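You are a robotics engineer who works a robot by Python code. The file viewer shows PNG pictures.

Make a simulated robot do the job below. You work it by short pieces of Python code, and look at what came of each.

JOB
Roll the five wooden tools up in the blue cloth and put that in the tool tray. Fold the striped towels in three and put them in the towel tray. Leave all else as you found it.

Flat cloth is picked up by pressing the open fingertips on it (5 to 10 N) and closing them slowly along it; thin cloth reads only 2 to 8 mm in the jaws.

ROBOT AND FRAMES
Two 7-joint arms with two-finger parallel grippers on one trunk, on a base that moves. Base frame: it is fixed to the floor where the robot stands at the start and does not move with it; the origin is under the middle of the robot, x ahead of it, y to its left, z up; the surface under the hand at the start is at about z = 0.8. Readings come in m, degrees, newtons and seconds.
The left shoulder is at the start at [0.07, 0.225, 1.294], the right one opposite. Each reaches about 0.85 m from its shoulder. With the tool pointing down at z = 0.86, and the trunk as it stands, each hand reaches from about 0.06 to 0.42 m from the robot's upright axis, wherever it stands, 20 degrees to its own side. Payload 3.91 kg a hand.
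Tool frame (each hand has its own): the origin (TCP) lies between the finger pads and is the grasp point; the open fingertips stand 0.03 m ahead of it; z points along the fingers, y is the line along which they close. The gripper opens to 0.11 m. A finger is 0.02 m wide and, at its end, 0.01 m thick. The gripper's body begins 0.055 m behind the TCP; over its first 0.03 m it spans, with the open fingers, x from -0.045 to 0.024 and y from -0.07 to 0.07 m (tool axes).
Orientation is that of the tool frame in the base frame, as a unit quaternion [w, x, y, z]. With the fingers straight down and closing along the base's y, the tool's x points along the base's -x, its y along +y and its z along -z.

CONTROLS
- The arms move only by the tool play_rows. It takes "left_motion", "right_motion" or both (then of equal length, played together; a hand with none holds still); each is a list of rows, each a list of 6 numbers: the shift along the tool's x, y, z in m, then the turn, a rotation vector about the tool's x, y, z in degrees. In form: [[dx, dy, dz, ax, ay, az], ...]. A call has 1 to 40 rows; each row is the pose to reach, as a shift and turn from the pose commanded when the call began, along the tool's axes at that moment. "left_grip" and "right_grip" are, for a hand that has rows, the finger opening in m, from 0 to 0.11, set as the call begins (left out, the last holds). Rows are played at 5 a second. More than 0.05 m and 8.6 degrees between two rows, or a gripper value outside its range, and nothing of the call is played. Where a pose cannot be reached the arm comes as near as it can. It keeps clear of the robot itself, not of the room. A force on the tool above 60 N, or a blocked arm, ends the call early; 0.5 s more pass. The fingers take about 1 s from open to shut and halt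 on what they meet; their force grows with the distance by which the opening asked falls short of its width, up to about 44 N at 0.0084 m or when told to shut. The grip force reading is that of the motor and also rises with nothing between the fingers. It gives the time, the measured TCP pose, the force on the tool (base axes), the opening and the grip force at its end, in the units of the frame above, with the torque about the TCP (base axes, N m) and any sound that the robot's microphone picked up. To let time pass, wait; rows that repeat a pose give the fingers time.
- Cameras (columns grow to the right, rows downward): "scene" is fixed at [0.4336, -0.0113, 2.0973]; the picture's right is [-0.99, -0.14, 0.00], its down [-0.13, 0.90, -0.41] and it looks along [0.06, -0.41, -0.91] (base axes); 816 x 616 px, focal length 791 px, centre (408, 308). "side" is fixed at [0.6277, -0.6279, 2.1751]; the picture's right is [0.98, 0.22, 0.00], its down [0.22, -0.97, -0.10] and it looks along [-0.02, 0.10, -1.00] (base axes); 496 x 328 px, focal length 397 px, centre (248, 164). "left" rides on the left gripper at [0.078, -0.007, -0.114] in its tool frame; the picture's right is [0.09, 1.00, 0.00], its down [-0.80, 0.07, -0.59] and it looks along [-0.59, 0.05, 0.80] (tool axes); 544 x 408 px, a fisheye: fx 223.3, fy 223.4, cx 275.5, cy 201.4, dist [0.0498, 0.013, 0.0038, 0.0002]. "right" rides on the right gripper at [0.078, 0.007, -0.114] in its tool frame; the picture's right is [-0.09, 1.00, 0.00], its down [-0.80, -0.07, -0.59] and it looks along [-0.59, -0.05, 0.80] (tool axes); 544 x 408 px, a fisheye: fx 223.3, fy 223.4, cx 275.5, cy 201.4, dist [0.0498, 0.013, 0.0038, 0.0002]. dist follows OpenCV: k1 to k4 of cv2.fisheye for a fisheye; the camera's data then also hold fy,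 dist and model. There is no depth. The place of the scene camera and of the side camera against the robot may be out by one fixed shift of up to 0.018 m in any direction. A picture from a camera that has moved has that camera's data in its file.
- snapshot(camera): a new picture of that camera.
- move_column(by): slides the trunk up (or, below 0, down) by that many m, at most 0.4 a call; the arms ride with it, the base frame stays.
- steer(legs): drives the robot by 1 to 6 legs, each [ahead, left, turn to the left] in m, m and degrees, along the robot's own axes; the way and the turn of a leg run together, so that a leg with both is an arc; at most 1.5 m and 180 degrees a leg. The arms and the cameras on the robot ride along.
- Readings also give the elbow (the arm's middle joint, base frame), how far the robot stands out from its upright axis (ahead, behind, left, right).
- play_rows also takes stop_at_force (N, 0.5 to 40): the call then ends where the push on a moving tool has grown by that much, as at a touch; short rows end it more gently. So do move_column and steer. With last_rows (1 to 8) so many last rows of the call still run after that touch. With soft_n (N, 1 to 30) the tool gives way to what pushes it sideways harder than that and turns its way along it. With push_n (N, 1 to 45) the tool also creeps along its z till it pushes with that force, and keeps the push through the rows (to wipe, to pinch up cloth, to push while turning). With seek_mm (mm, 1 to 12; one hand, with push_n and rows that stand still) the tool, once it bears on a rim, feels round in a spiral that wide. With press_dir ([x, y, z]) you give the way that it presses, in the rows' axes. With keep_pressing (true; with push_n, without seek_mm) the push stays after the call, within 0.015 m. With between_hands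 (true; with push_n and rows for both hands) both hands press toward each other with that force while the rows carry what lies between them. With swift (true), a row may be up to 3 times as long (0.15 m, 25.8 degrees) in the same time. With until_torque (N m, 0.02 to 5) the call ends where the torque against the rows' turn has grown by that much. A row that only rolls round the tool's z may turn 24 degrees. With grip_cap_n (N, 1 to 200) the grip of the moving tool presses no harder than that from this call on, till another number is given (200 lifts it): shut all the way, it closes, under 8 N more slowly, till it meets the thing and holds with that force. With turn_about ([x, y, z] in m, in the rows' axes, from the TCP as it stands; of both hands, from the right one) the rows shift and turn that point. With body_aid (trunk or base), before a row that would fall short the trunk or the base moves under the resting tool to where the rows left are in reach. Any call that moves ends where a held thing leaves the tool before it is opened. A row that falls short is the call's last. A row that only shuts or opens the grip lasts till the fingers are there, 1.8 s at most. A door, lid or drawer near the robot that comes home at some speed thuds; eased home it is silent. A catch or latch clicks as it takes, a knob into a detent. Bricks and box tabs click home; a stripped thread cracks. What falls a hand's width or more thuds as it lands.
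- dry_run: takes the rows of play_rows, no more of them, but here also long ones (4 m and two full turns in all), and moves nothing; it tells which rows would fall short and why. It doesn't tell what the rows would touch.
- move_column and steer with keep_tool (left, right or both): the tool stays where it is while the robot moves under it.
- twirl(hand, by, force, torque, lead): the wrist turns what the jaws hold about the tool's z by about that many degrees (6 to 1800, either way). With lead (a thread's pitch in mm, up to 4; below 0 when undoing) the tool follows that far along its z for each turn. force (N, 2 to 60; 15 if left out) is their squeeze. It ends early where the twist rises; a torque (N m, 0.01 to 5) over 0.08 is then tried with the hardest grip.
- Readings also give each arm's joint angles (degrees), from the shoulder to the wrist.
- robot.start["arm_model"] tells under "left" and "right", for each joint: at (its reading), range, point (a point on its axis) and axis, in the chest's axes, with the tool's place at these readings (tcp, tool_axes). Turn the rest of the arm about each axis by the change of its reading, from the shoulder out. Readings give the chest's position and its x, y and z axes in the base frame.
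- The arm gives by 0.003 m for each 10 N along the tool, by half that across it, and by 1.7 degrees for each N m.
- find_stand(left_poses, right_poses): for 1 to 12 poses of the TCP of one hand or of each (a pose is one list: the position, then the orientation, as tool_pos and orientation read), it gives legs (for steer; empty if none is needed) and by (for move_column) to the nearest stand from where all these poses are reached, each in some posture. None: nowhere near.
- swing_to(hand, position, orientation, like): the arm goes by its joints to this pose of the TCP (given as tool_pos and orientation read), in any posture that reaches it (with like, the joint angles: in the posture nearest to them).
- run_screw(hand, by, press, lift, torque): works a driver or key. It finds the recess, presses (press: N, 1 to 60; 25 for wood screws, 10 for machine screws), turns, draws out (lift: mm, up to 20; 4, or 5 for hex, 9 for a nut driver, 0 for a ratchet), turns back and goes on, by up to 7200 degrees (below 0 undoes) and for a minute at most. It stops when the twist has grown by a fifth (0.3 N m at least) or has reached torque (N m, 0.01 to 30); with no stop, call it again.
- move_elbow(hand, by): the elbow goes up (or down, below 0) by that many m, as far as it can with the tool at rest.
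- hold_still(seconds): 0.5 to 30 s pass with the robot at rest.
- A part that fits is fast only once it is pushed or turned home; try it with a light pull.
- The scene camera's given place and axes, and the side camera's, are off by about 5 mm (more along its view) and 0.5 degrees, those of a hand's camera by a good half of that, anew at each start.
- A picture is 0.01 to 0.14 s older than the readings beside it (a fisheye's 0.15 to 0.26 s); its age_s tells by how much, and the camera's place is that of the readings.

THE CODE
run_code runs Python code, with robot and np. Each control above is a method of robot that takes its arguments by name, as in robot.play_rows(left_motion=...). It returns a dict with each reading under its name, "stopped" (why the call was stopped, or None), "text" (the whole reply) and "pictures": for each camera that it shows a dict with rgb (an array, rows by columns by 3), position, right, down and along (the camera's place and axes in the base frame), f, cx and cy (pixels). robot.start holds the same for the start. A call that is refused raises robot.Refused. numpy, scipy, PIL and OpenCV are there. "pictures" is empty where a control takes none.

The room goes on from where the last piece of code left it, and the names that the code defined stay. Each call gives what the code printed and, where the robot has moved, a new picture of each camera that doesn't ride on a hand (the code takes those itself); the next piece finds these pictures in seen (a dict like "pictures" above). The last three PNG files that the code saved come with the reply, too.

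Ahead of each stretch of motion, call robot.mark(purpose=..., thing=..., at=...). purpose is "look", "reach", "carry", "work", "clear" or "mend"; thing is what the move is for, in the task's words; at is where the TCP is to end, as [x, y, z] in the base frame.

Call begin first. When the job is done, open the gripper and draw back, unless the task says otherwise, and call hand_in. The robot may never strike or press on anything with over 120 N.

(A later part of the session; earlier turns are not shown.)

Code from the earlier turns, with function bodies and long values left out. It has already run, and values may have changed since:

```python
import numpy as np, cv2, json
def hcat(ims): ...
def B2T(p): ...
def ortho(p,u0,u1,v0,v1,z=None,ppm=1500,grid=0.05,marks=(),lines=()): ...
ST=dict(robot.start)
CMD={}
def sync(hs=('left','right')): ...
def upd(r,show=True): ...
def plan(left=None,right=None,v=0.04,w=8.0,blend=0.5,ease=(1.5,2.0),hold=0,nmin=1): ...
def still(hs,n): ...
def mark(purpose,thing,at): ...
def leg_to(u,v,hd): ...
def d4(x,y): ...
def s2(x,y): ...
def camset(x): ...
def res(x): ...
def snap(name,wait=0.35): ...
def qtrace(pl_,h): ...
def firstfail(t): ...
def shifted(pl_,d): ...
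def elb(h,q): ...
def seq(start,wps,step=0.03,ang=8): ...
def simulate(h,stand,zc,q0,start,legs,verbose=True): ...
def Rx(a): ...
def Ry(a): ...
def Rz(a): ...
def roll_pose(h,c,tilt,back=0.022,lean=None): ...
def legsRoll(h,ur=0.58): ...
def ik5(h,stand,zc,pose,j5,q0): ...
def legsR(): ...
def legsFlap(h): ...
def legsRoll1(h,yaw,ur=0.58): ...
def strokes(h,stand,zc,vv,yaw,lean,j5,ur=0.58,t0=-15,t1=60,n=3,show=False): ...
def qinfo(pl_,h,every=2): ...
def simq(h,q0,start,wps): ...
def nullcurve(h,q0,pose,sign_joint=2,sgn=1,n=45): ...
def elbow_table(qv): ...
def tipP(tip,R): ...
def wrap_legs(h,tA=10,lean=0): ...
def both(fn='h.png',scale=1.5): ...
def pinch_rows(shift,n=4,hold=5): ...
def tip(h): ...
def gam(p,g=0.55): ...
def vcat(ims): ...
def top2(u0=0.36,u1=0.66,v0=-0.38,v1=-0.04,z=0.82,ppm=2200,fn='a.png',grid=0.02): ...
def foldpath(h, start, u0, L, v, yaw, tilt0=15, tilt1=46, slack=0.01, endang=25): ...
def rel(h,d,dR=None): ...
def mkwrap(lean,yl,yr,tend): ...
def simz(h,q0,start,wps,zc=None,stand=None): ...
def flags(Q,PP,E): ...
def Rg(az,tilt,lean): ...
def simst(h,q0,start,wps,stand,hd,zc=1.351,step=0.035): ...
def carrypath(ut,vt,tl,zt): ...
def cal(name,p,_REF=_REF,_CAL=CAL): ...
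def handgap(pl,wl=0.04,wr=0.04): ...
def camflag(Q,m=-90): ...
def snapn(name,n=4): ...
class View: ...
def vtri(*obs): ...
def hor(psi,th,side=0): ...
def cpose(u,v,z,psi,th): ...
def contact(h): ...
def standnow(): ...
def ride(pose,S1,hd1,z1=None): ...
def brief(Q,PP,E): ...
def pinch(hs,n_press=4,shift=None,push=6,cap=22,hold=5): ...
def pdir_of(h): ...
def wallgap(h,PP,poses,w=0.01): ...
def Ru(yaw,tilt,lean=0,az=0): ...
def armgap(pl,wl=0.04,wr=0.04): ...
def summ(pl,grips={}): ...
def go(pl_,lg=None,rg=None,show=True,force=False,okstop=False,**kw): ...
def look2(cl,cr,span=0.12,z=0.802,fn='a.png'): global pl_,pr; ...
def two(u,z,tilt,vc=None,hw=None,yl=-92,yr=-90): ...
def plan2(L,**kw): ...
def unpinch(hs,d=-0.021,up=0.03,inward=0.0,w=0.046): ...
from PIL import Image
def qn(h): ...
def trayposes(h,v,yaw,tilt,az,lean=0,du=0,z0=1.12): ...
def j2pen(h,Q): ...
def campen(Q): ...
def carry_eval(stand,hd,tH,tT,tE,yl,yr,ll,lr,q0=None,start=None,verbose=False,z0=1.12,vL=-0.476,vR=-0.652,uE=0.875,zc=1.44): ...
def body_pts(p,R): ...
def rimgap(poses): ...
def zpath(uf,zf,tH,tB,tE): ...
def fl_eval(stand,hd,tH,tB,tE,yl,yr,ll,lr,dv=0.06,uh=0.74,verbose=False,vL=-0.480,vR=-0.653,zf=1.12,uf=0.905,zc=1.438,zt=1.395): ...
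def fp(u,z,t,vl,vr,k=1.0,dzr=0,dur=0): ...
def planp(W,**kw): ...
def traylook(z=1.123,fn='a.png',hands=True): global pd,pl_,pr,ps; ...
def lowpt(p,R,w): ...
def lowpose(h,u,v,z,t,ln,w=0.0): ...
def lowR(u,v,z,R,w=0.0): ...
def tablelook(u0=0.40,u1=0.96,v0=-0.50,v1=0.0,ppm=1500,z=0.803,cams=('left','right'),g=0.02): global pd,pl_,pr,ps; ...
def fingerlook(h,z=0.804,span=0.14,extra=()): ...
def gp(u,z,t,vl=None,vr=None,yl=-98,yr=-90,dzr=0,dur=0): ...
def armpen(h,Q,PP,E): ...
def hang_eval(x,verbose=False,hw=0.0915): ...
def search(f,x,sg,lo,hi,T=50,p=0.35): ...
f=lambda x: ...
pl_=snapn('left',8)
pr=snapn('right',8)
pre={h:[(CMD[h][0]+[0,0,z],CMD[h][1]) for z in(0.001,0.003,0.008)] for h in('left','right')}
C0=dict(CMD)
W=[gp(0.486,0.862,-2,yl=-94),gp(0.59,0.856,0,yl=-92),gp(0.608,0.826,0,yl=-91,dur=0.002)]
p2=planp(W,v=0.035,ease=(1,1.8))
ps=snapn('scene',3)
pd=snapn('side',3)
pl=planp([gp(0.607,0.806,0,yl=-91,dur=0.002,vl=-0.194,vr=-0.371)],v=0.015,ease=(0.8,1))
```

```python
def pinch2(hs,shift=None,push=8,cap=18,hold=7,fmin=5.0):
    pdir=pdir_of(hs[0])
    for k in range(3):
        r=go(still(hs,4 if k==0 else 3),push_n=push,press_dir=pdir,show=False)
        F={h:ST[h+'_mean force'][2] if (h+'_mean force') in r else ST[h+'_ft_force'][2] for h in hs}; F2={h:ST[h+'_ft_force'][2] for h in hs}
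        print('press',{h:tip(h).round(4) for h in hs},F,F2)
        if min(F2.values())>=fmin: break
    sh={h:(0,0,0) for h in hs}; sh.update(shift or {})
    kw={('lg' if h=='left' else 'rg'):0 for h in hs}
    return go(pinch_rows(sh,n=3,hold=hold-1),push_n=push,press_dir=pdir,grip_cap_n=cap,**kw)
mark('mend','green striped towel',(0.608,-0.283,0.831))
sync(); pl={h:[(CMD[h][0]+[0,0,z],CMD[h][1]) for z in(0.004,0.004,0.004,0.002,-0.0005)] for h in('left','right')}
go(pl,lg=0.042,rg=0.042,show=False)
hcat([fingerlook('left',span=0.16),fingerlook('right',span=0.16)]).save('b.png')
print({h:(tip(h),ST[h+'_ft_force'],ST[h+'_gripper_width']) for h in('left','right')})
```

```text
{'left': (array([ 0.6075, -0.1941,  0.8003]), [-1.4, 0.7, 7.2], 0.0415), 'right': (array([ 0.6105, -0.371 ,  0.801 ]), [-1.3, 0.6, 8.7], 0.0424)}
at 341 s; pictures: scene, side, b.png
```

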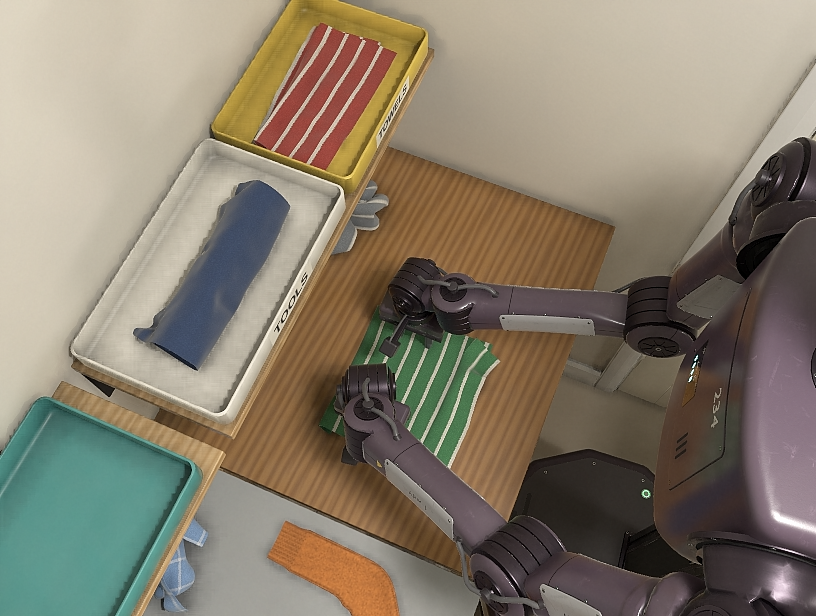

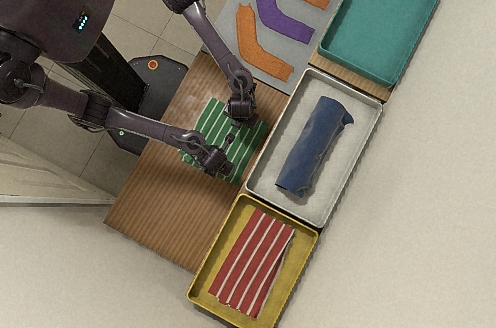

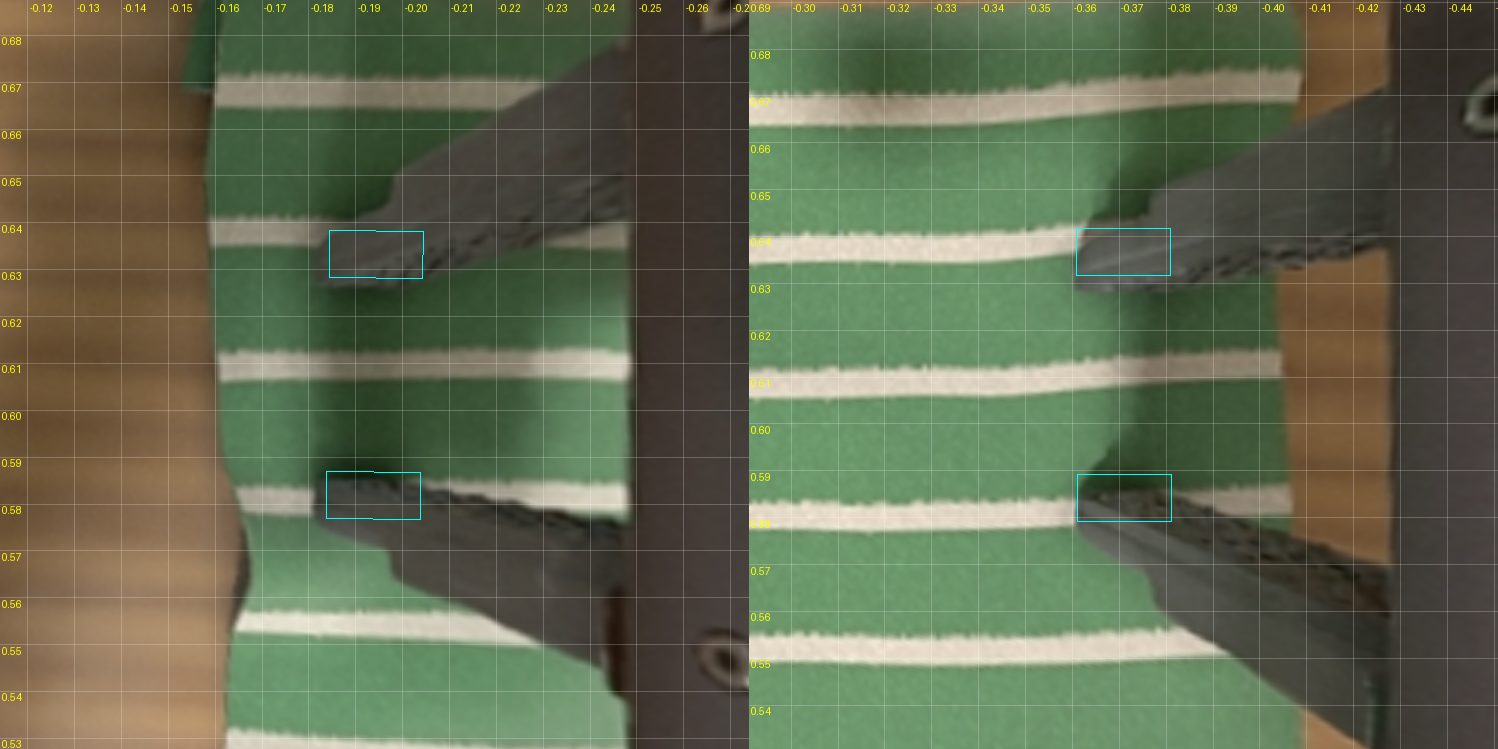

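```python
sync()
r=go(pinch_rows({'left':(0,0,0),'right':(0,0,0)},n=3,hold=6),push_n=9,press_dir=pdir_of('right'),grip_cap_n=22,lg=0,rg=0)
Image.fromarray(np.hstack([snapn('left',2)['rgb'][40:300,100:450],snapn('right',2)['rgb'][40:300,100:450]]).astype(np.uint8)).resize((1750,650),Image.LANCZOS).save('c.png')
```

```text
l p [ 0.6077 -0.1941  0.8307] z [ 0.01  0.   -1.  ] y [ 1.   -0.01  0.01] F [0.2 0.1 9.6] w 0.0022 gf 22.8 q [ 32  -6 -38  40 -35 -65 -28] elb [ 0.34 -0.03  1.17]
r p [ 0.6109 -0.3704  0.8315] z [ 0.01 -0.   -1.  ] y [1.   0.   0.01] F [-1.6 -0.2 11.2] w 0.0022 gf 22.6 q [  9  -5  -4  68  20 -76  80] elb [ 0.27 -0.41  1.12]
t 344.5 chest [ 0.115 -0.228  1.413]
   left_mean force : [0.14, 0.07, 9.25]
   right_mean force : [-1.01, -0.06, 8.97]
   left joints allow a turn about the tool's z of : [240.0, -40.0]
   right joints allow a turn about the tool's z of : [20.0, -360.0]
   stops so far : 1
at 345 s; pictures: scene, side, c.png
```

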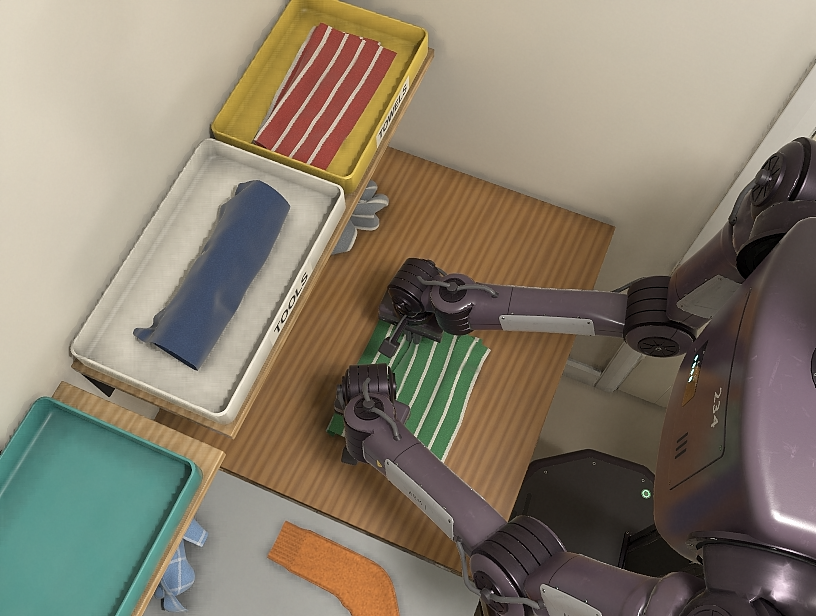

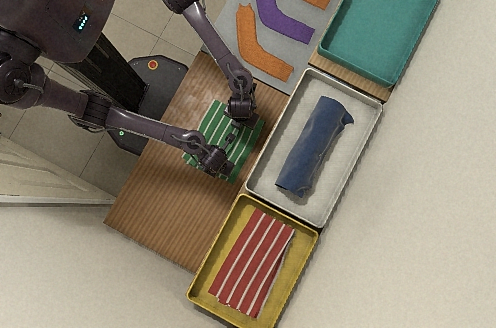

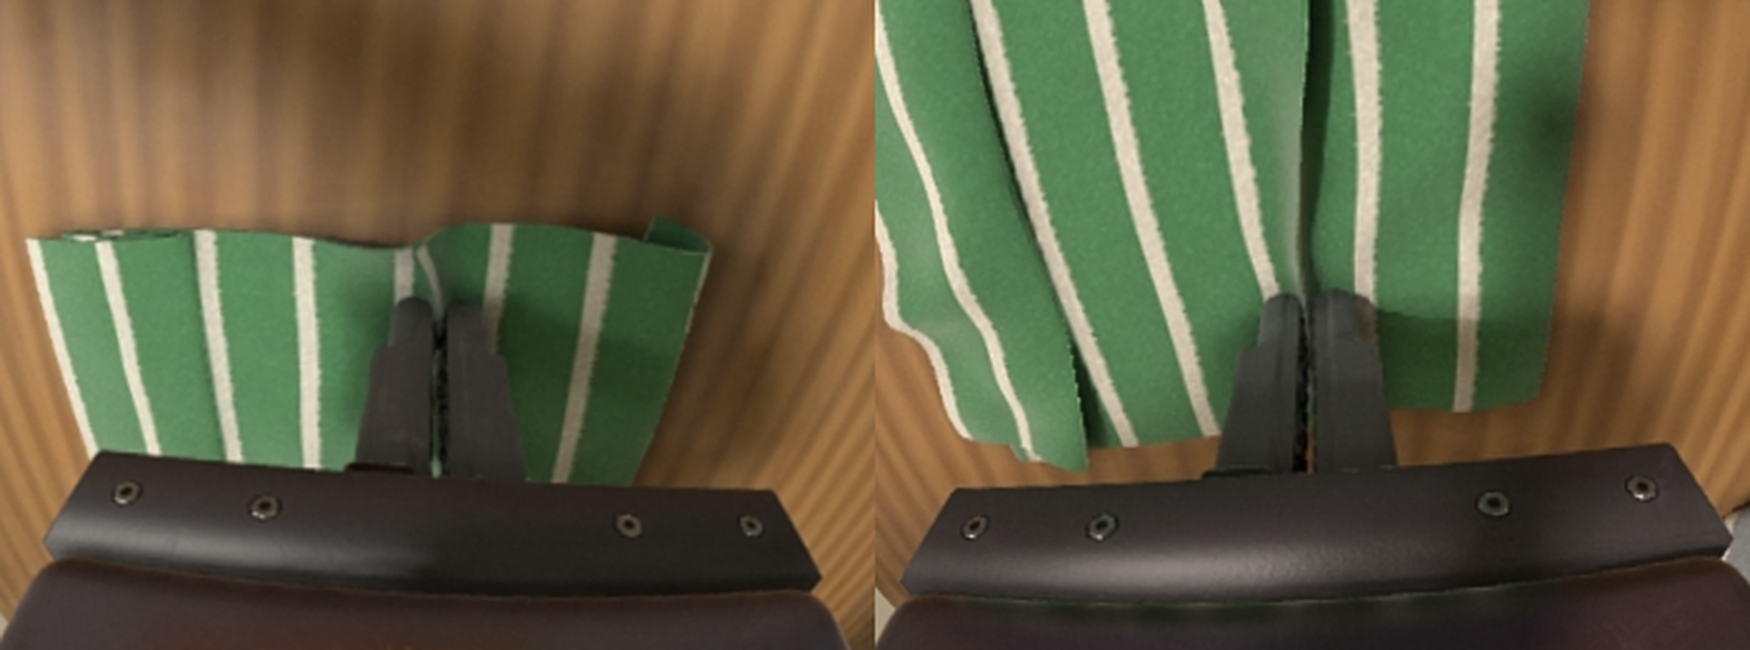

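```python
def mpath(un,zf,tH,tF,tE):
    return [(un-0.045,zf+0.24,tH),(un-0.04,zf+0.205,tH-2),(un+0.035,zf+0.205,tH-4),(un+0.12,zf+0.10,tF),(un+0.075,zf+0.098,tF-2),(un+0.04,zf+0.065,(tF+tE)/2),(un+0.018,zf+0.02,tE),(un-0.02,zf+0.08,tE+3)]
def m_eval(x,verbose=False,vL=-0.478,vR=-0.654,zf=1.128,un=0.782,zt=1.395):
    su,sv,hd,tH,tF,tE,yl,yr,ll,lr,dv,uh,zc=x; stand=(su,sv)
    s0,h0,zc0=standnow(); pen=0; res={}
    for h,vt,yaw,ln in (('left',vL,yl,ll),('right',vR,yr,lr)):
        q=qn(h); t0=tip(h); v0=t0[1]
        Rh=Rz(h0-hd); hov=tipP((uh,vt+dv,zt),Ru(yaw,tH+2,ln))
        top=(np.array([s0[0],s0[1],zc0-zc])+Rh@(hov[0]-np.array([stand[0],stand[1],0])),Rh@hov[1])
        tp=top[0]+top[1][:,2]*0.03
        lift=[tipP((0.61,v0*0.9+tp[1]*0.1,0.98),Ru(yaw*0.5-45,tH*0.25,ln*0.3)),tipP((min(0.645,tp[0]),v0*0.5+tp[1]*0.5,1.18),Ru(yaw,tH*0.6,ln*0.7,(h0-hd)*0.6)),top]
        Q0,PP0,E0=simst(h,q,CMD[h],lift,s0,h0,zc0,step=0.05)
        W=[tipP((u,vt,z),Ru(yaw,t,ln)) for u,z,t in mpath(un,zf,tH,tF,tE)]
        Q,PP,E=simst(h,Q0[-1],hov,W,stand,hd,zc,step=0.04)
        wg=wallgap(h,PP,W+[hov]); rg=rimgap(W[3:])
        pen+=armpen(h,Q0,PP0,E0)+armpen(h,Q,PP,E)+300*max(0,0.03-wg)+300*max(0,tp[0]-0.675)+500*max(0,0.012-rg)
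        res[h]=(lift,hov,W)
        if verbose: print(h,'top',tp.round(3),'lift',brief(Q0,PP0,E0),'\n    tray',brief(Q,PP,E),'J4<%.0f'%max(Q[:,3].max(),Q0[:,3].max()),'wall %.3f rim %.3f'%(wg,rg))
    return pen,res
sync(); zc0=standnow()[2]
f=lambda x:m_eval(x)[0]+0.05*(abs(x[6]+90)+abs(x[7]+90))+0.08*(abs(x[8])+abs(x[9]))+0.02*(x[3]+x[4]+x[5]-160)+(0.3 if abs(x[12]-zc0)>1e-4 else 0)
XM=search(f,[0.17,-0.35,0,76,55,42,-90,-90,-8,-4,0.03,0.73,zc0],[0.012,0.012,3,3,3,3,3,3,3,3,0.02,0.012,0],[0.12,-0.39,-10,55,42,32,-105,-100,-14,-12,0,0.70,zc0],[0.24,-0.29,6,88,75,60,-85,-80,8,8,0.12,0.76,zc0],T=90,p=0.3)
_,RES=m_eval(XM,True)
```

```text
764 10.45 [  0.163  -0.315  -0.804  88.     61.055  40.953 -88.815 -90.744 -13.057  -4.545   0.079   0.7     1.413]
left top [ 0.658 -0.254  1.395] lift [ 90.  22. -89. 121. -22. -86.  22.] J2>-1 J6>-86 |J5|<44 J4>62 ev 0.00 sh 0.091 
    tray [ 68.  -4. -60.  77. -70. -64.  43.] J2>-4 J6>-85 |J5|<70 J4>66 ev -0.13 sh 0.081 J4<122 wall 0.231 rim 0.025
right top [ 0.676 -0.429  1.395] lift [  1.  -2.   4. 144.  -1. -54.  90.] J2>-3 J6>-83 |J5|<36 J4>84 ev -0.54 sh 0.089 
    tray [ 22.  -6.  25. 114. -29. -90.  94.] J2>-6 J6>-90 |J5|<36 J4>99 ev -0.57 sh 0.082 J4<144 wall 0.037 rim 0.031
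at 345 s; pictures: none, as the robot has not moved
```

```python
f=lambda x:m_eval(x,zt=1.385)[0]+0.05*(abs(x[6]+90)+abs(x[7]+90))+0.08*(abs(x[8])+abs(x[9]))+0.02*(x[3]+x[4]+x[5]-160)
XM=search(f,[0.16,-0.34,-3,78,55,42,-90,-90,-10,-5,0.03,0.72,1.441],[0.012,0.012,3,3,3,3,3,3,3,3,0.02,0.012,0],[0.11,-0.39,-14,55,42,32,-105,-100,-14,-12,0,0.69,1.441],[0.24,-0.29,6,88,75,60,-85,-80,8,8,0.12,0.745,1.441],T=100,p=0.3)
print(m_eval(XM,True,zt=1.385)[0]); print(ST['trunk travel left (down, up)'])
```

```text
840 8.2 [  0.159  -0.337   3.49   78.125  47.219  32.    -90.205 -89.945 -13.626 -12.      0.029   0.711   1.441]
left top [ 0.67  -0.321  1.357] lift [ 78.  12. -80. 111. -25. -81.  15.] J2>-2 J6>-86 |J5|<47 J4>61 ev 0.00 sh 0.089 
    tray [ 63.  -9. -52.  68. -71. -62.  31.] J2>-9 J6>-77 |J5|<71 J4>54 ev -0.15 sh 0.091 J4<112 wall 0.233 rim 0.030
right top [ 0.675 -0.497  1.357] lift [  0.  23.  -2. 142.  30. -65.  86.] J2>-2 J6>-88 |J5|<41 J4>83 ev -0.62 sh 0.086 
    tray [ 16.  15.   3. 113.  10. -95.  84.] J2>6 J6>-95 |J5|<10 J4>96 ev -0.62 sh 0.092 J4<142 wall 0.050 rim 0.032
6.190728486638228
[-0.908, 0.032]
at 345 s; pictures: none, as the robot has not moved
```

```python
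for zc in(zc0,1.441):
  for x in([0.16,-0.34,2,78,50,36,-90,-90,-11,-8,0.03,0.742,zc],[0.165,-0.345,0,76,50,36,-90,-90,-10,-6,0.03,0.745,zc]):
    print(x,m_eval(x,True,zt=1.385)[0])
```

```text
left top [ 0.702 -0.302  1.385] lift [ 77.  11. -72. 106. -30. -82.  12.] J2>-2 J6>-88 |J5|<47 J4>60 ev 0.00 sh 0.089 
    tray [ 57. -12. -43.  73. -72. -76.  25.] J2>-12 J6>-82 |J5|<72 J4>53 ev -0.18 sh 0.083 J4<111 wall 0.229 rim 0.030
right top [ 0.712 -0.478  1.385] lift [ 14.  -3.   5. 136.  20. -68.  67.] J2>-3 J6>-87 |J5|<36 J4>83 ev -0.57 sh 0.087 
    tray [ 19.  12.   1. 114.  27. -96.  67.] J2>-20 J6>-96 |J5|<27 J4>92 ev -0.62 sh 0.084 J4<138 wall 0.048 rim 0.032
[0.16, -0.34, 2, 78, 50, 36, -90, -90, -11, -8, 0.03, 0.742, 1.4127] 39.63354455375203
left top [ 0.702 -0.277  1.385] lift [ 71.  11. -65. 108. -36. -85.  12.] J2>-2 J6>-91 |J5|<48 J4>60 ev -0.00 sh 0.088 CAM 
    tray [ 53. -12. -37.  76. -75. -83.  24.] J2>-12 J6>-86 |J5|<75 J4>59 ev -0.19 sh 0.083 J4<112 wall 0.227 rim 0.030
right top [ 0.718 -0.452  1.385] lift [ 17.  -7.   3. 135.  21. -71.  63.] J2>-7 J6>-88 |J5|<34 J4>83 ev -0.55 sh 0.086 
    tray [ 21.  10.  -1. 114.  31. -96.  63.] J2>-22 J6>-96 |J5|<31 J4>92 ev -0.62 sh 0.084 J4<137 wall 0.045 rim 0.033
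[0.165, -0.345, 0, 76, 50, 36, -90, -90, -10, -6, 0.03, 0.745, 1.4127] 47.53272596677787
left top [ 0.702 -0.302  1.357] lift [ 79.  13. -79. 107. -27. -80.  16.] J2>-2 J6>-88 |J5|<47 J4>60 ev 0.00 sh 0.089 
    tray [ 59.  -8. -52.  73. -68. -69.  29.] J2>-8 J6>-81 |J5|<68 J4>53 ev -0.16 sh 0.083 J4<111 wall 0.229 rim 0.030
right top [ 0.712 -0.478  1.357] lift [  9.  -7.   8. 136.  11. -63.  71.] J2>-7 J6>-87 |J5|<36 J4>83 ev -0.57 sh 0.087 
    tray [ 15.   8.   5. 114.  19. -91.  72.] J2>-19 J6>-91 |J5|<19 J4>92 ev -0.60 sh 0.084 J4<137 wall 0.048 rim 0.032
[0.16, -0.34, 2, 78, 50, 36, -90, -90, -11, -8, 0.03, 0.742, 1.441] 40.38514970368667
left top [ 0.702 -0.277  1.357] lift [ 74.  14. -72. 108. -33. -84.  16.] J2>-2 J6>-91 |J5|<48 J4>60 ev -0.00 sh 0.088 CAM 
    tray [ 56.  -7. -47.  76. -72. -75.  30.] J2>-7 J6>-85 |J5|<72 J4>59 ev -0.17 sh 0.083 J4<111 wall 0.227 rim 0.030
right top [ 0.718 -0.452  1.357] lift [ 12. -13.   7. 135.  12. -66.  64.] J2>-13 J6>-88 |J5|<34 J4>83 ev -0.55 sh 0.086 
    tray [ 16.   5.   5. 114.  16. -91.  72.] J2>-23 J6>-91 |J5|<16 J4>92 ev -0.59 sh 0.084 J4<136 wall 0.045 rim 0.033
[0.165, -0.345, 0, 76, 50, 36, -90, -90, -10, -6, 0.03, 0.745, 1.441] 53.767315071806024
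at 345 s; pictures: none, as the robot has not moved
```

```python
def m2_eval(x,verbose=False,vL=-0.478,vR=-0.654,zf=1.128,un=0.782,zt=1.385):
    su,sv,hd,tH,tF,tE,yl,yr,ll,lr,ut,vt0,tT,zc=x; stand=(su,sv)
    s0,h0,zc0=standnow(); pen=0; res={}
    for h,vt,yaw,ln,sg_ in (('left',vL,yl,ll,1),('right',vR,yr,lr,-1)):
        q=qn(h); t0=tip(h); v0=t0[1]; vv=vt0+sg_*(vL-vR)/2
        top=tipP((ut,vv,zt+zc0-zc),Ru(yaw,tT,ln))
        lift=[tipP((0.61,v0*0.9+vv*0.1,0.98),Ru(yaw*0.5-45,tT*0.25,ln*0.3)),tipP((0.65,v0*0.5+vv*0.5,1.18),Ru(yaw,tT*0.6,ln*0.7)),top]
        Q0,PP0,E0=simst(h,q,CMD[h],lift,s0,h0,zc0,step=0.05)
        hov=ride(top,stand,hd,zc); th=hov[0]+hov[1][:,2]*0.03
        W=[tipP((u,vt,z),Ru(yaw,t,ln)) for u,z,t in mpath(un,zf,tH,tF,tE)]
        Q,PP,E=simst(h,Q0[-1],hov,W,stand,hd,zc,step=0.04)
        wg=wallgap(h,PP,W+[hov]); rg=rimgap(W[3:])
        pen+=armpen(h,Q0,PP0,E0)+armpen(h,Q,PP,E)+300*max(0,0.03-wg)+500*max(0,0.012-rg)+100*max(0,th[0]-0.755)+100*max(0,vt-0.005-th[1])
        res[h]=(lift,hov,W)
        if verbose: print(h,'hov',th.round(3),'lift',brief(Q0,PP0,E0),'\n    tray',brief(Q,PP,E),'J4<%.0f'%max(Q[:,3].max(),Q0[:,3].max()),'wall %.3f rim %.3f'%(wg,rg))
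    return pen,res
f=lambda x:m2_eval(x)[0]+0.05*(abs(x[6]+90)+abs(x[7]+90))+0.1*(abs(x[8])+abs(x[9]))+0.02*(x[3]+x[4]+x[5]-160)
XM=search(f,[0.16,-0.32,-10,76,52,40,-90,-90,-8,-5,0.69,-0.30,76,1.441],[0.012,0.012,3,3,3,3,3,3,3,3,0.01,0.02,3,0],[0.10,-0.39,-25,55,42,32,-105,-100,-14,-12,0.66,-0.42,55,1.441],[0.24,-0.23,6,88,75,60,-85,-80,8,8,0.70,-0.24,88,1.441],T=110,p=0.3)
print(m2_eval(XM,True)[0])
```

```text
1495 5.38 [  0.105  -0.352  -5.753  76.93   42.     32.    -89.934 -88.944  -8.617  -2.249   0.7    -0.335  81.137   1.441]
left hov [ 0.675 -0.483  1.385] lift [ 80.  24. -81. 115. -22. -77.  14.] J2>-1 J6>-86 |J5|<46 J4>61 ev 0.00 sh 0.090 
    tray [ 61.  -3. -41.  65. -71. -70.  25.] J2>-4 J6>-79 |J5|<71 J4>44 ev -0.20 sh 0.092 J4<116 wall 0.225 rim 0.035
right hov [ 0.642 -0.656  1.385] lift [  7.  23. -13. 138.  29. -63.  90.] J2>-3 J6>-85 |J5|<36 J4>83 ev -0.57 sh 0.087 
    tray [ 33.  -1.   7.  92. -15. -90.  92.] J2>-3 J6>-90 |J5|<19 J4>65 ev -0.62 sh 0.090 J4<138 wall 0.034 rim 0.038
4.416004627096936
at 345 s; pictures: none, as the robot has not moved
```

```python
mark('carry','green striped towel',(0.665,-0.335,1.39))
r=robot.move_column(by=0.028); upd(r,False); sync()
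LL,LR=-9,-3
W=[fp(0.612,0.99,20,-0.200,-0.376,0.3),fp(0.65,1.19,48,-0.222,-0.398,0.7),fp(0.693,1.385,80,-0.250,-0.426,1)]
pl=planp(W,v=0.042,w=7,ease=(2,3)); summ(pl,{'left':0.003,'right':0.003})
r=go(pl)
ps=snapn('scene',3); pd=snapn('side',3); pl_=snapn('left',3); pr=snapn('right',3)
Image.fromarray(np.hstack([pl_['rgb'],pr['rgb']]).astype(np.uint8)).resize((1632,612),Image.LANCZOS).save('c.png')
hcat([View(p,(0.70,-0.338,1.28),span=0.40,size=(800,700)).im for p in (ps,pd)]).save('a.png')
```

```text
check left 16 rows {'shelf': 0.068, 'wall': 0.449, 'back': 0.263, 'body_z': 0.122, 'tip_z': 0.039, 'err': 0.0} q_end [ 76.  24. -77. 116. -20. -77.   7.]
 check right 16 rows {'shelf': 0.068, 'wall': 0.082, 'back': 0.264, 'body_z': 0.122, 'tip_z': 0.039, 'err': 0.0} q_end [ 10.  28. -17. 138.  35. -66.  91.]
     left minJ2 -5 (J1 30) minJ6 -82 |J5| 43 |J3| 77 J4 45-116 J7 -25..7 elbv -0.017 
     right minJ2 -5 (J1 8) minJ6 -82 |J5| 39 |J3| 23 J4 71-138 J7 80..92 elbv -0.588 
     gap (np.float64(0.03), 0)
l p [ 0.6621 -0.2442  1.3908] z [ 0.97 -0.16 -0.17] y [ 0.17 -0.    0.98] F [ 0.1  4.7 -2.1] w 0.0022 gf 22.8 q [ 75  25 -76 118 -19 -77   6] elb [0.42 0.14 1.37]
r p [ 0.6622 -0.4252  1.391 ] z [ 0.98 -0.05 -0.18] y [ 0.18 -0.    0.98] F [2.2 4.3 0.3] w 0.0022 gf 22.2 q [ 11  30 -18 139  37 -68  91] elb [ 0.28 -0.58  1.19]
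t 350.0 chest [ 0.118 -0.228  1.44 ]
   left joints allow a turn about the tool's z of : [290.0, -250.0]
   right joints allow a turn about the tool's z of : [80.0, -360.0]
   stops so far : 1
at 350 s; pictures: scene, side, c.png, a.png
```

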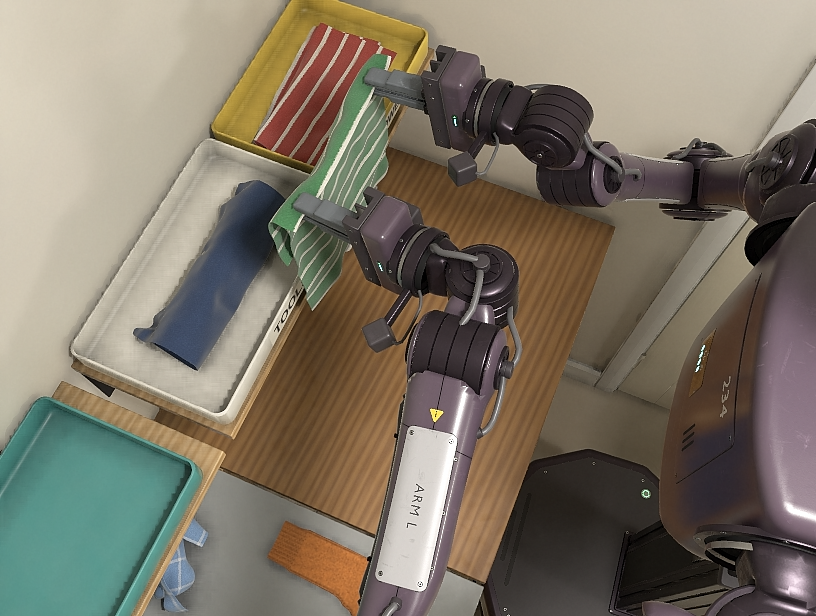

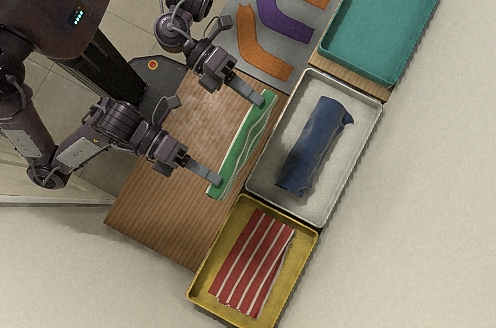

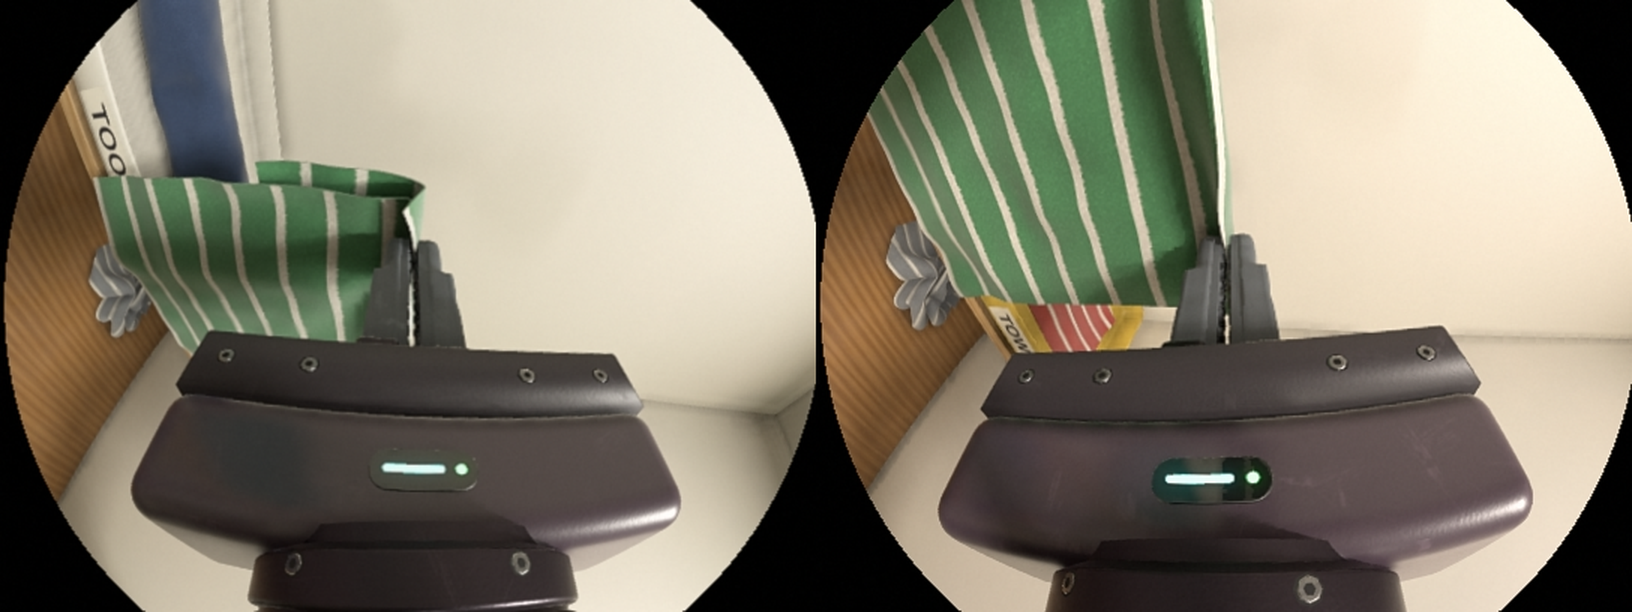

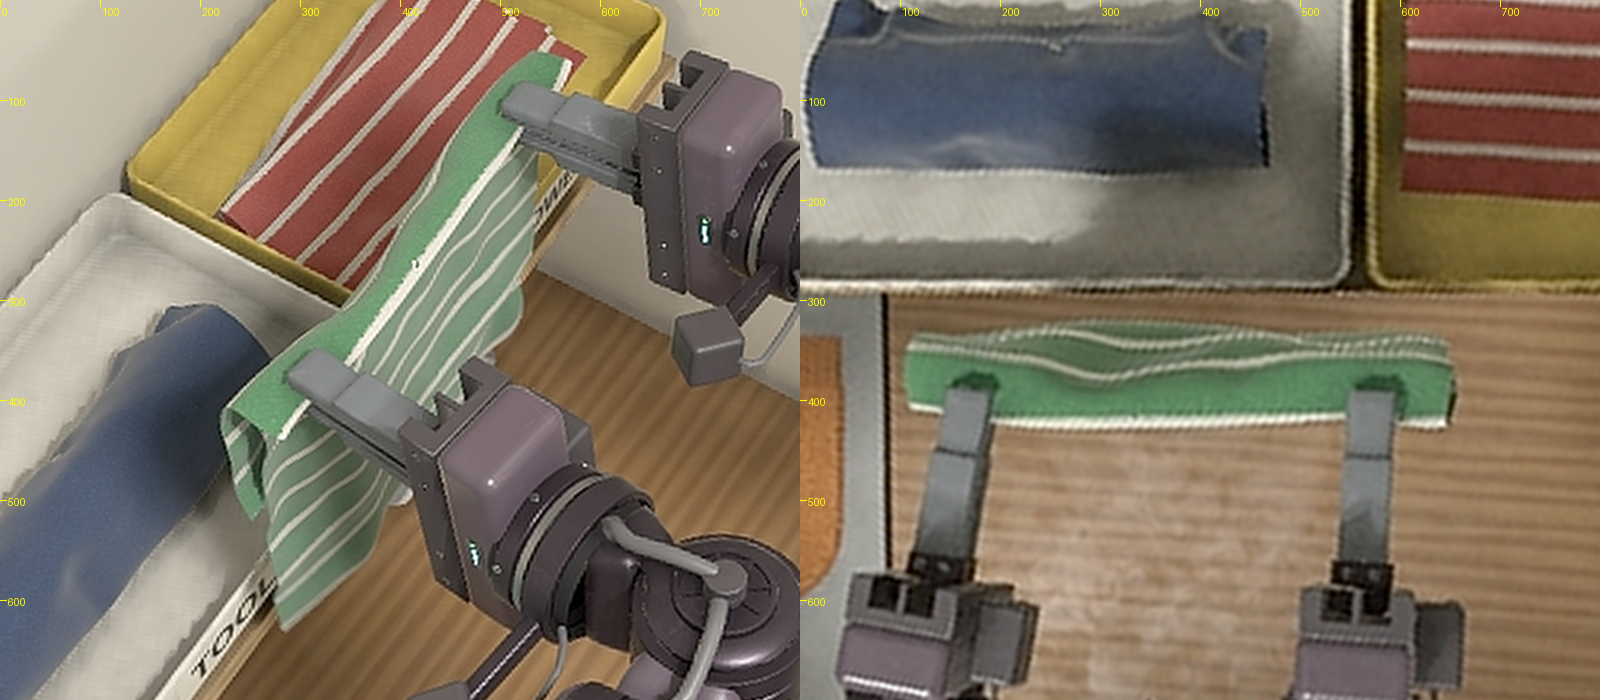

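```python
def m3_eval(x,verbose=False,vL=-0.478,vR=-0.654,zf=1.128,un=0.782,zt=1.385):
    su,sv,hd,tH,tF,tE,ll,lr,ut,vt0,tT,rot=x; stand=(su,sv); yl=yr=-90
    s0,h0,zc=standnow(); pen=0; res={}
    for h,vt,yaw,ln,sg_ in (('left',vL,yl,ll,1),('right',vR,yr,lr,-1)):
        q=qn(h); d=Rz(rot)@np.array([0,sg_*(vL-vR)/2,0])
        top=tipP(np.array([ut,vt0,zt])+d,Ru(yaw,tT,ln,rot))
        Q0,PP0,E0=simst(h,q,CMD[h],[top],s0,h0,zc,step=0.02)
        hov=ride(top,stand,hd,zc); th=hov[0]+hov[1][:,2]*0.03
        W=[tipP((u,vt,z),Ru(yaw,t,ln)) for u,z,t in mpath(un,zf,tH,tF,tE)]
        Q,PP,E=simst(h,Q0[-1],hov,W,stand,hd,zc,step=0.025)
        e0=ride((PP0[-1,3],np.eye(3)),stand,hd,zc)[0]
        wg=min(wallgap(h,PP,W+[hov]),e0[1]-0.06+0.735); rg=rimgap(W[3:])
        pen+=armpen(h,Q0[1:] if len(Q0)>1 else Q0,PP0,E0)+armpen(h,Q,PP,E)+300*max(0,0.03-wg)+300*max(0,-0.625-e0[1])+500*max(0,0.012-rg)+100*max(0,th[0]-0.755)+100*max(0,vt-0.005-th[1])
        res[h]=(top,hov,W)
        if verbose: print(h,'hov',th.round(3),'elb',e0.round(3),'pre',brief(Q0,PP0,E0),'\n    tray',brief(Q,PP,E),'J4<%.0f'%max(Q[:,3].max(),Q0[:,3].max()),'wall %.3f rim %.3f'%(wg,rg))
    return pen,res
f=lambda x:m3_eval(x)[0]+0.1*(abs(x[6])+abs(x[7]))+0.02*(x[3]+x[4]+x[5]-160)+0.05*abs(x[11])
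XM=search(f,[0.125,-0.32,-4,76,48,36,-9,-3,0.73,-0.42,78,0],[0.012,0.012,3,3,3,3,3,3,0.012,0.02,3,3],[0.10,-0.39,-25,55,42,32,-14,-12,0.68,-0.50,55,-12],[0.24,-0.23,6,88,75,60,8,8,0.76,-0.34,88,12],T=100,p=0.3)
print(m3_eval(XM,True)[0])
```

```text
1607 2.43 [ 0.1   -0.336 -5.863 66.422 44.216 32.    -5.981 -4.038  0.734 -0.344 76.541  3.687]
left hov [ 0.696 -0.482  1.385] elb [ 0.482 -0.086  1.354] pre [ 71.  15. -70. 106. -22. -82.   2.] J2>15 J6>-82 |J5|<22 J4>106 ev 0.09 sh 0.262 
    tray [ 54.  -9. -34.  66. -47. -83.  -3.] J2>-10 J6>-86 |J5|<47 J4>39 ev -0.21 sh 0.086 J4<111 wall 0.221 rim 0.036
right hov [ 0.674 -0.657  1.385] elb [ 0.238 -0.601  1.156] pre [ 14.   5.   0. 130.   7. -68.  88.] J2>5 J6>-68 |J5|<20 J4>130 ev -0.51 sh 0.257 
    tray [ 33.   0.   4.  91.  -2. -89.  83.] J2>-8 J6>-89 |J5|<8 J4>61 ev -0.59 sh 0.087 J4<136 wall 0.042 rim 0.037
1.588674684857584
at 350 s; pictures: none, as the robot has not moved
```

```python
LL,LR=-6,-4
print(m3_eval([0.11,-0.336,-5,68,46,34,-6,-4,0.735,-0.35,76,3],True)[0])
d=Rz(3)@np.array([0,0.088,0]); c=np.array([0.735,-0.35,1.385])
pl=plan(left=[tipP(c+d,Ru(-90,76,LL,3))],right=[tipP(c-d,Ru(-90,76,LR,3))],v=0.02,w=3,ease=(1.5,1.5)); summ(pl,{'left':0.003,'right':0.003})
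r=go(pl)
e=B2T(np.array(ST['right_elbow'])); print(e, ride((e,np.eye(3)),(0.11,-0.336),-5)[0])
```

```text
left hov [ 0.709 -0.48   1.385] elb [ 0.489 -0.086  1.351] pre [ 71.  14. -70. 105. -22. -82.   2.] J2>14 J6>-82 |J5|<22 J4>105 ev 0.09 sh 0.262 
    tray [ 53.  -8. -37.  69. -47. -83.  -1.] J2>-10 J6>-86 |J5|<47 J4>37 ev -0.21 sh 0.085 J4<111 wall 0.221 rim 0.034
right hov [ 0.688 -0.655  1.385] elb [ 0.254 -0.6    1.157] pre [ 14.   5.   1. 130.   8. -69.  88.] J2>5 J6>-69 |J5|<20 J4>130 ev -0.51 sh 0.257 
    tray [ 30.   0.   5.  95.  -1. -88.  82.] J2>-10 J6>-88 |J5|<9 J4>65 ev -0.59 sh 0.086 J4<136 wall 0.042 rim 0.036
4.139025171588353
 check left 4 rows {'shelf': 0.199, 'wall': 0.427, 'back': 0.226, 'body_z': 0.492, 'tip_z': 0.573, 'err': 0.0} q_end [ 71.  15. -69. 104. -22. -81.   2.]
 check right 4 rows {'shelf': 0.195, 'wall': 0.119, 'back': 0.217, 'body_z': 0.298, 'tip_z': 0.574, 'err': 0.0} q_end [ 15.   7.  -1. 129.   9. -69.  88.]
     left minJ2 15 (J1 71) minJ6 -81 |J5| 22 |J3| 75 J4 104-114 J7 2..5 elbv 0.086 
     right minJ2 7 (J1 15) minJ6 -69 |J5| 29 |J3| 13 J4 129-137 J7 88..91 elbv -0.551 
     gap (np.float64(0.032), 3)
l p [ 0.7011 -0.2599  1.393 ] z [ 0.97 -0.06 -0.24] y [0.24 0.01 0.97] F [-0.6  3.1 -2.3] w 0.0022 gf 23.1 q [ 71  15 -69 106 -22 -81   2] elb [0.44 0.09 1.35]
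r p [ 0.7099 -0.4378  1.3929] z [ 0.97 -0.02 -0.24] y [0.24 0.01 0.97] F [ 0.8  5.  -1.1] w 0.0022 gf 22.9 q [ 15   6  -1 130  10 -69  87] elb [ 0.3  -0.47  1.16]
t 352.6 chest [ 0.118 -0.228  1.44 ]
   left joints allow a turn about the tool's z of : [280.0, -250.0]
   right joints allow a turn about the tool's z of : [50.0, -360.0]
   stops so far : 1
[ 0.3009 -0.4701  1.158 ] [ 0.2501 -0.6094  1.158 ]
at 353 s; pictures: scene, side
```

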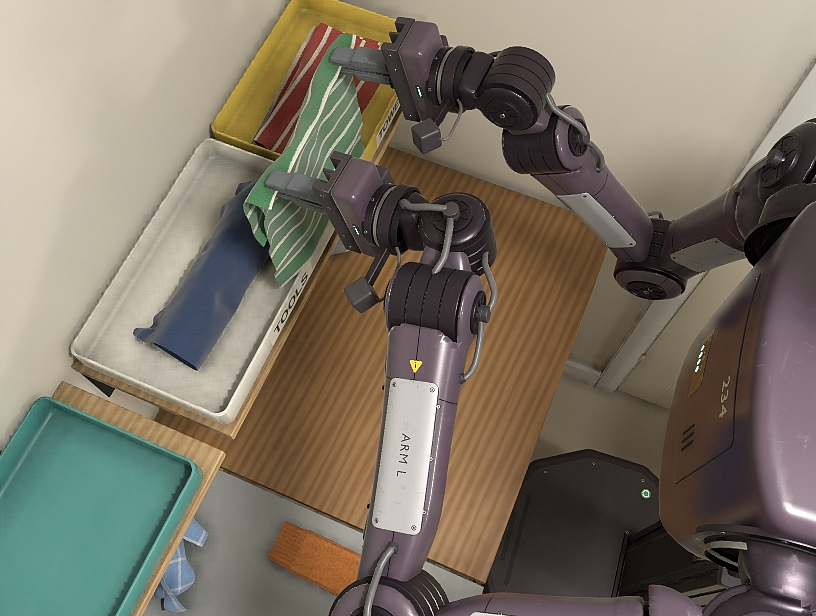

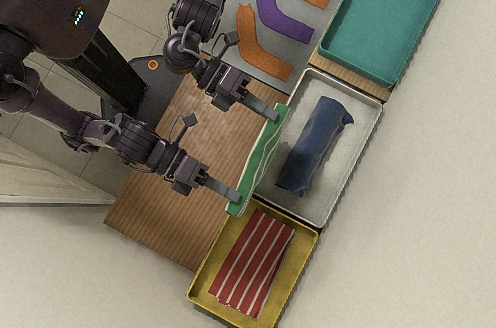

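```python
mark('carry','green striped towel',(0.67,-0.562,1.39))
r=robot.steer(legs=[leg_to(0.11,-0.331,-5)]); upd(r); sync(); print(standnow(),tip('left'),tip('right'))
ps=snapn('scene',3); pd=snapn('side',3); pl_=snapn('left',3); pr=snapn('right',3)
Vs=View(ps,(0.71,-0.50,1.20),span=0.22,size=(800,700)); Vl=View(pl_,(0.71,-0.48,1.22),span=0.25,size=(800,700),up=(0,0,1))
hcat([Vs.im,Vl.im]).save('a.png'); Vr=View(pr,(0.70,-0.63,1.22),span=0.28,size=(800,700),up=(0,0,1)); Vd=View(pd,(0.70,-0.565,1.25),span=0.3,size=(800,700)); hcat([Vd.im,Vr.im]).save('b.png')
```

```text
l p [ 0.68   -0.476   1.3934] z [ 0.95 -0.22 -0.24] y [ 0.24 -0.03  0.97] F [0.8 5.3 1. ] w 0.0022 gf 23.0 q [ 71  15 -68 106 -23 -82   1] elb [ 0.48 -0.09  1.35]
r p [ 0.6582 -0.6527  1.3927] z [ 0.95 -0.18 -0.24] y [ 0.24 -0.03  0.97] F [ 2.6  4.3 -1.1] w 0.0022 gf 22.7 q [ 15   6  -1 130  10 -69  87] elb [ 0.25 -0.61  1.16]
t 354.5 chest [ 0.112 -0.344  1.44 ]
   stops so far : 1
(array([ 0.1041, -0.3375]), -5.0, 1.4403) [ 0.7083 -0.4826  1.3862] [ 0.6868 -0.6582  1.3855]
at 355 s; pictures: scene, side, a.png, b.png
```

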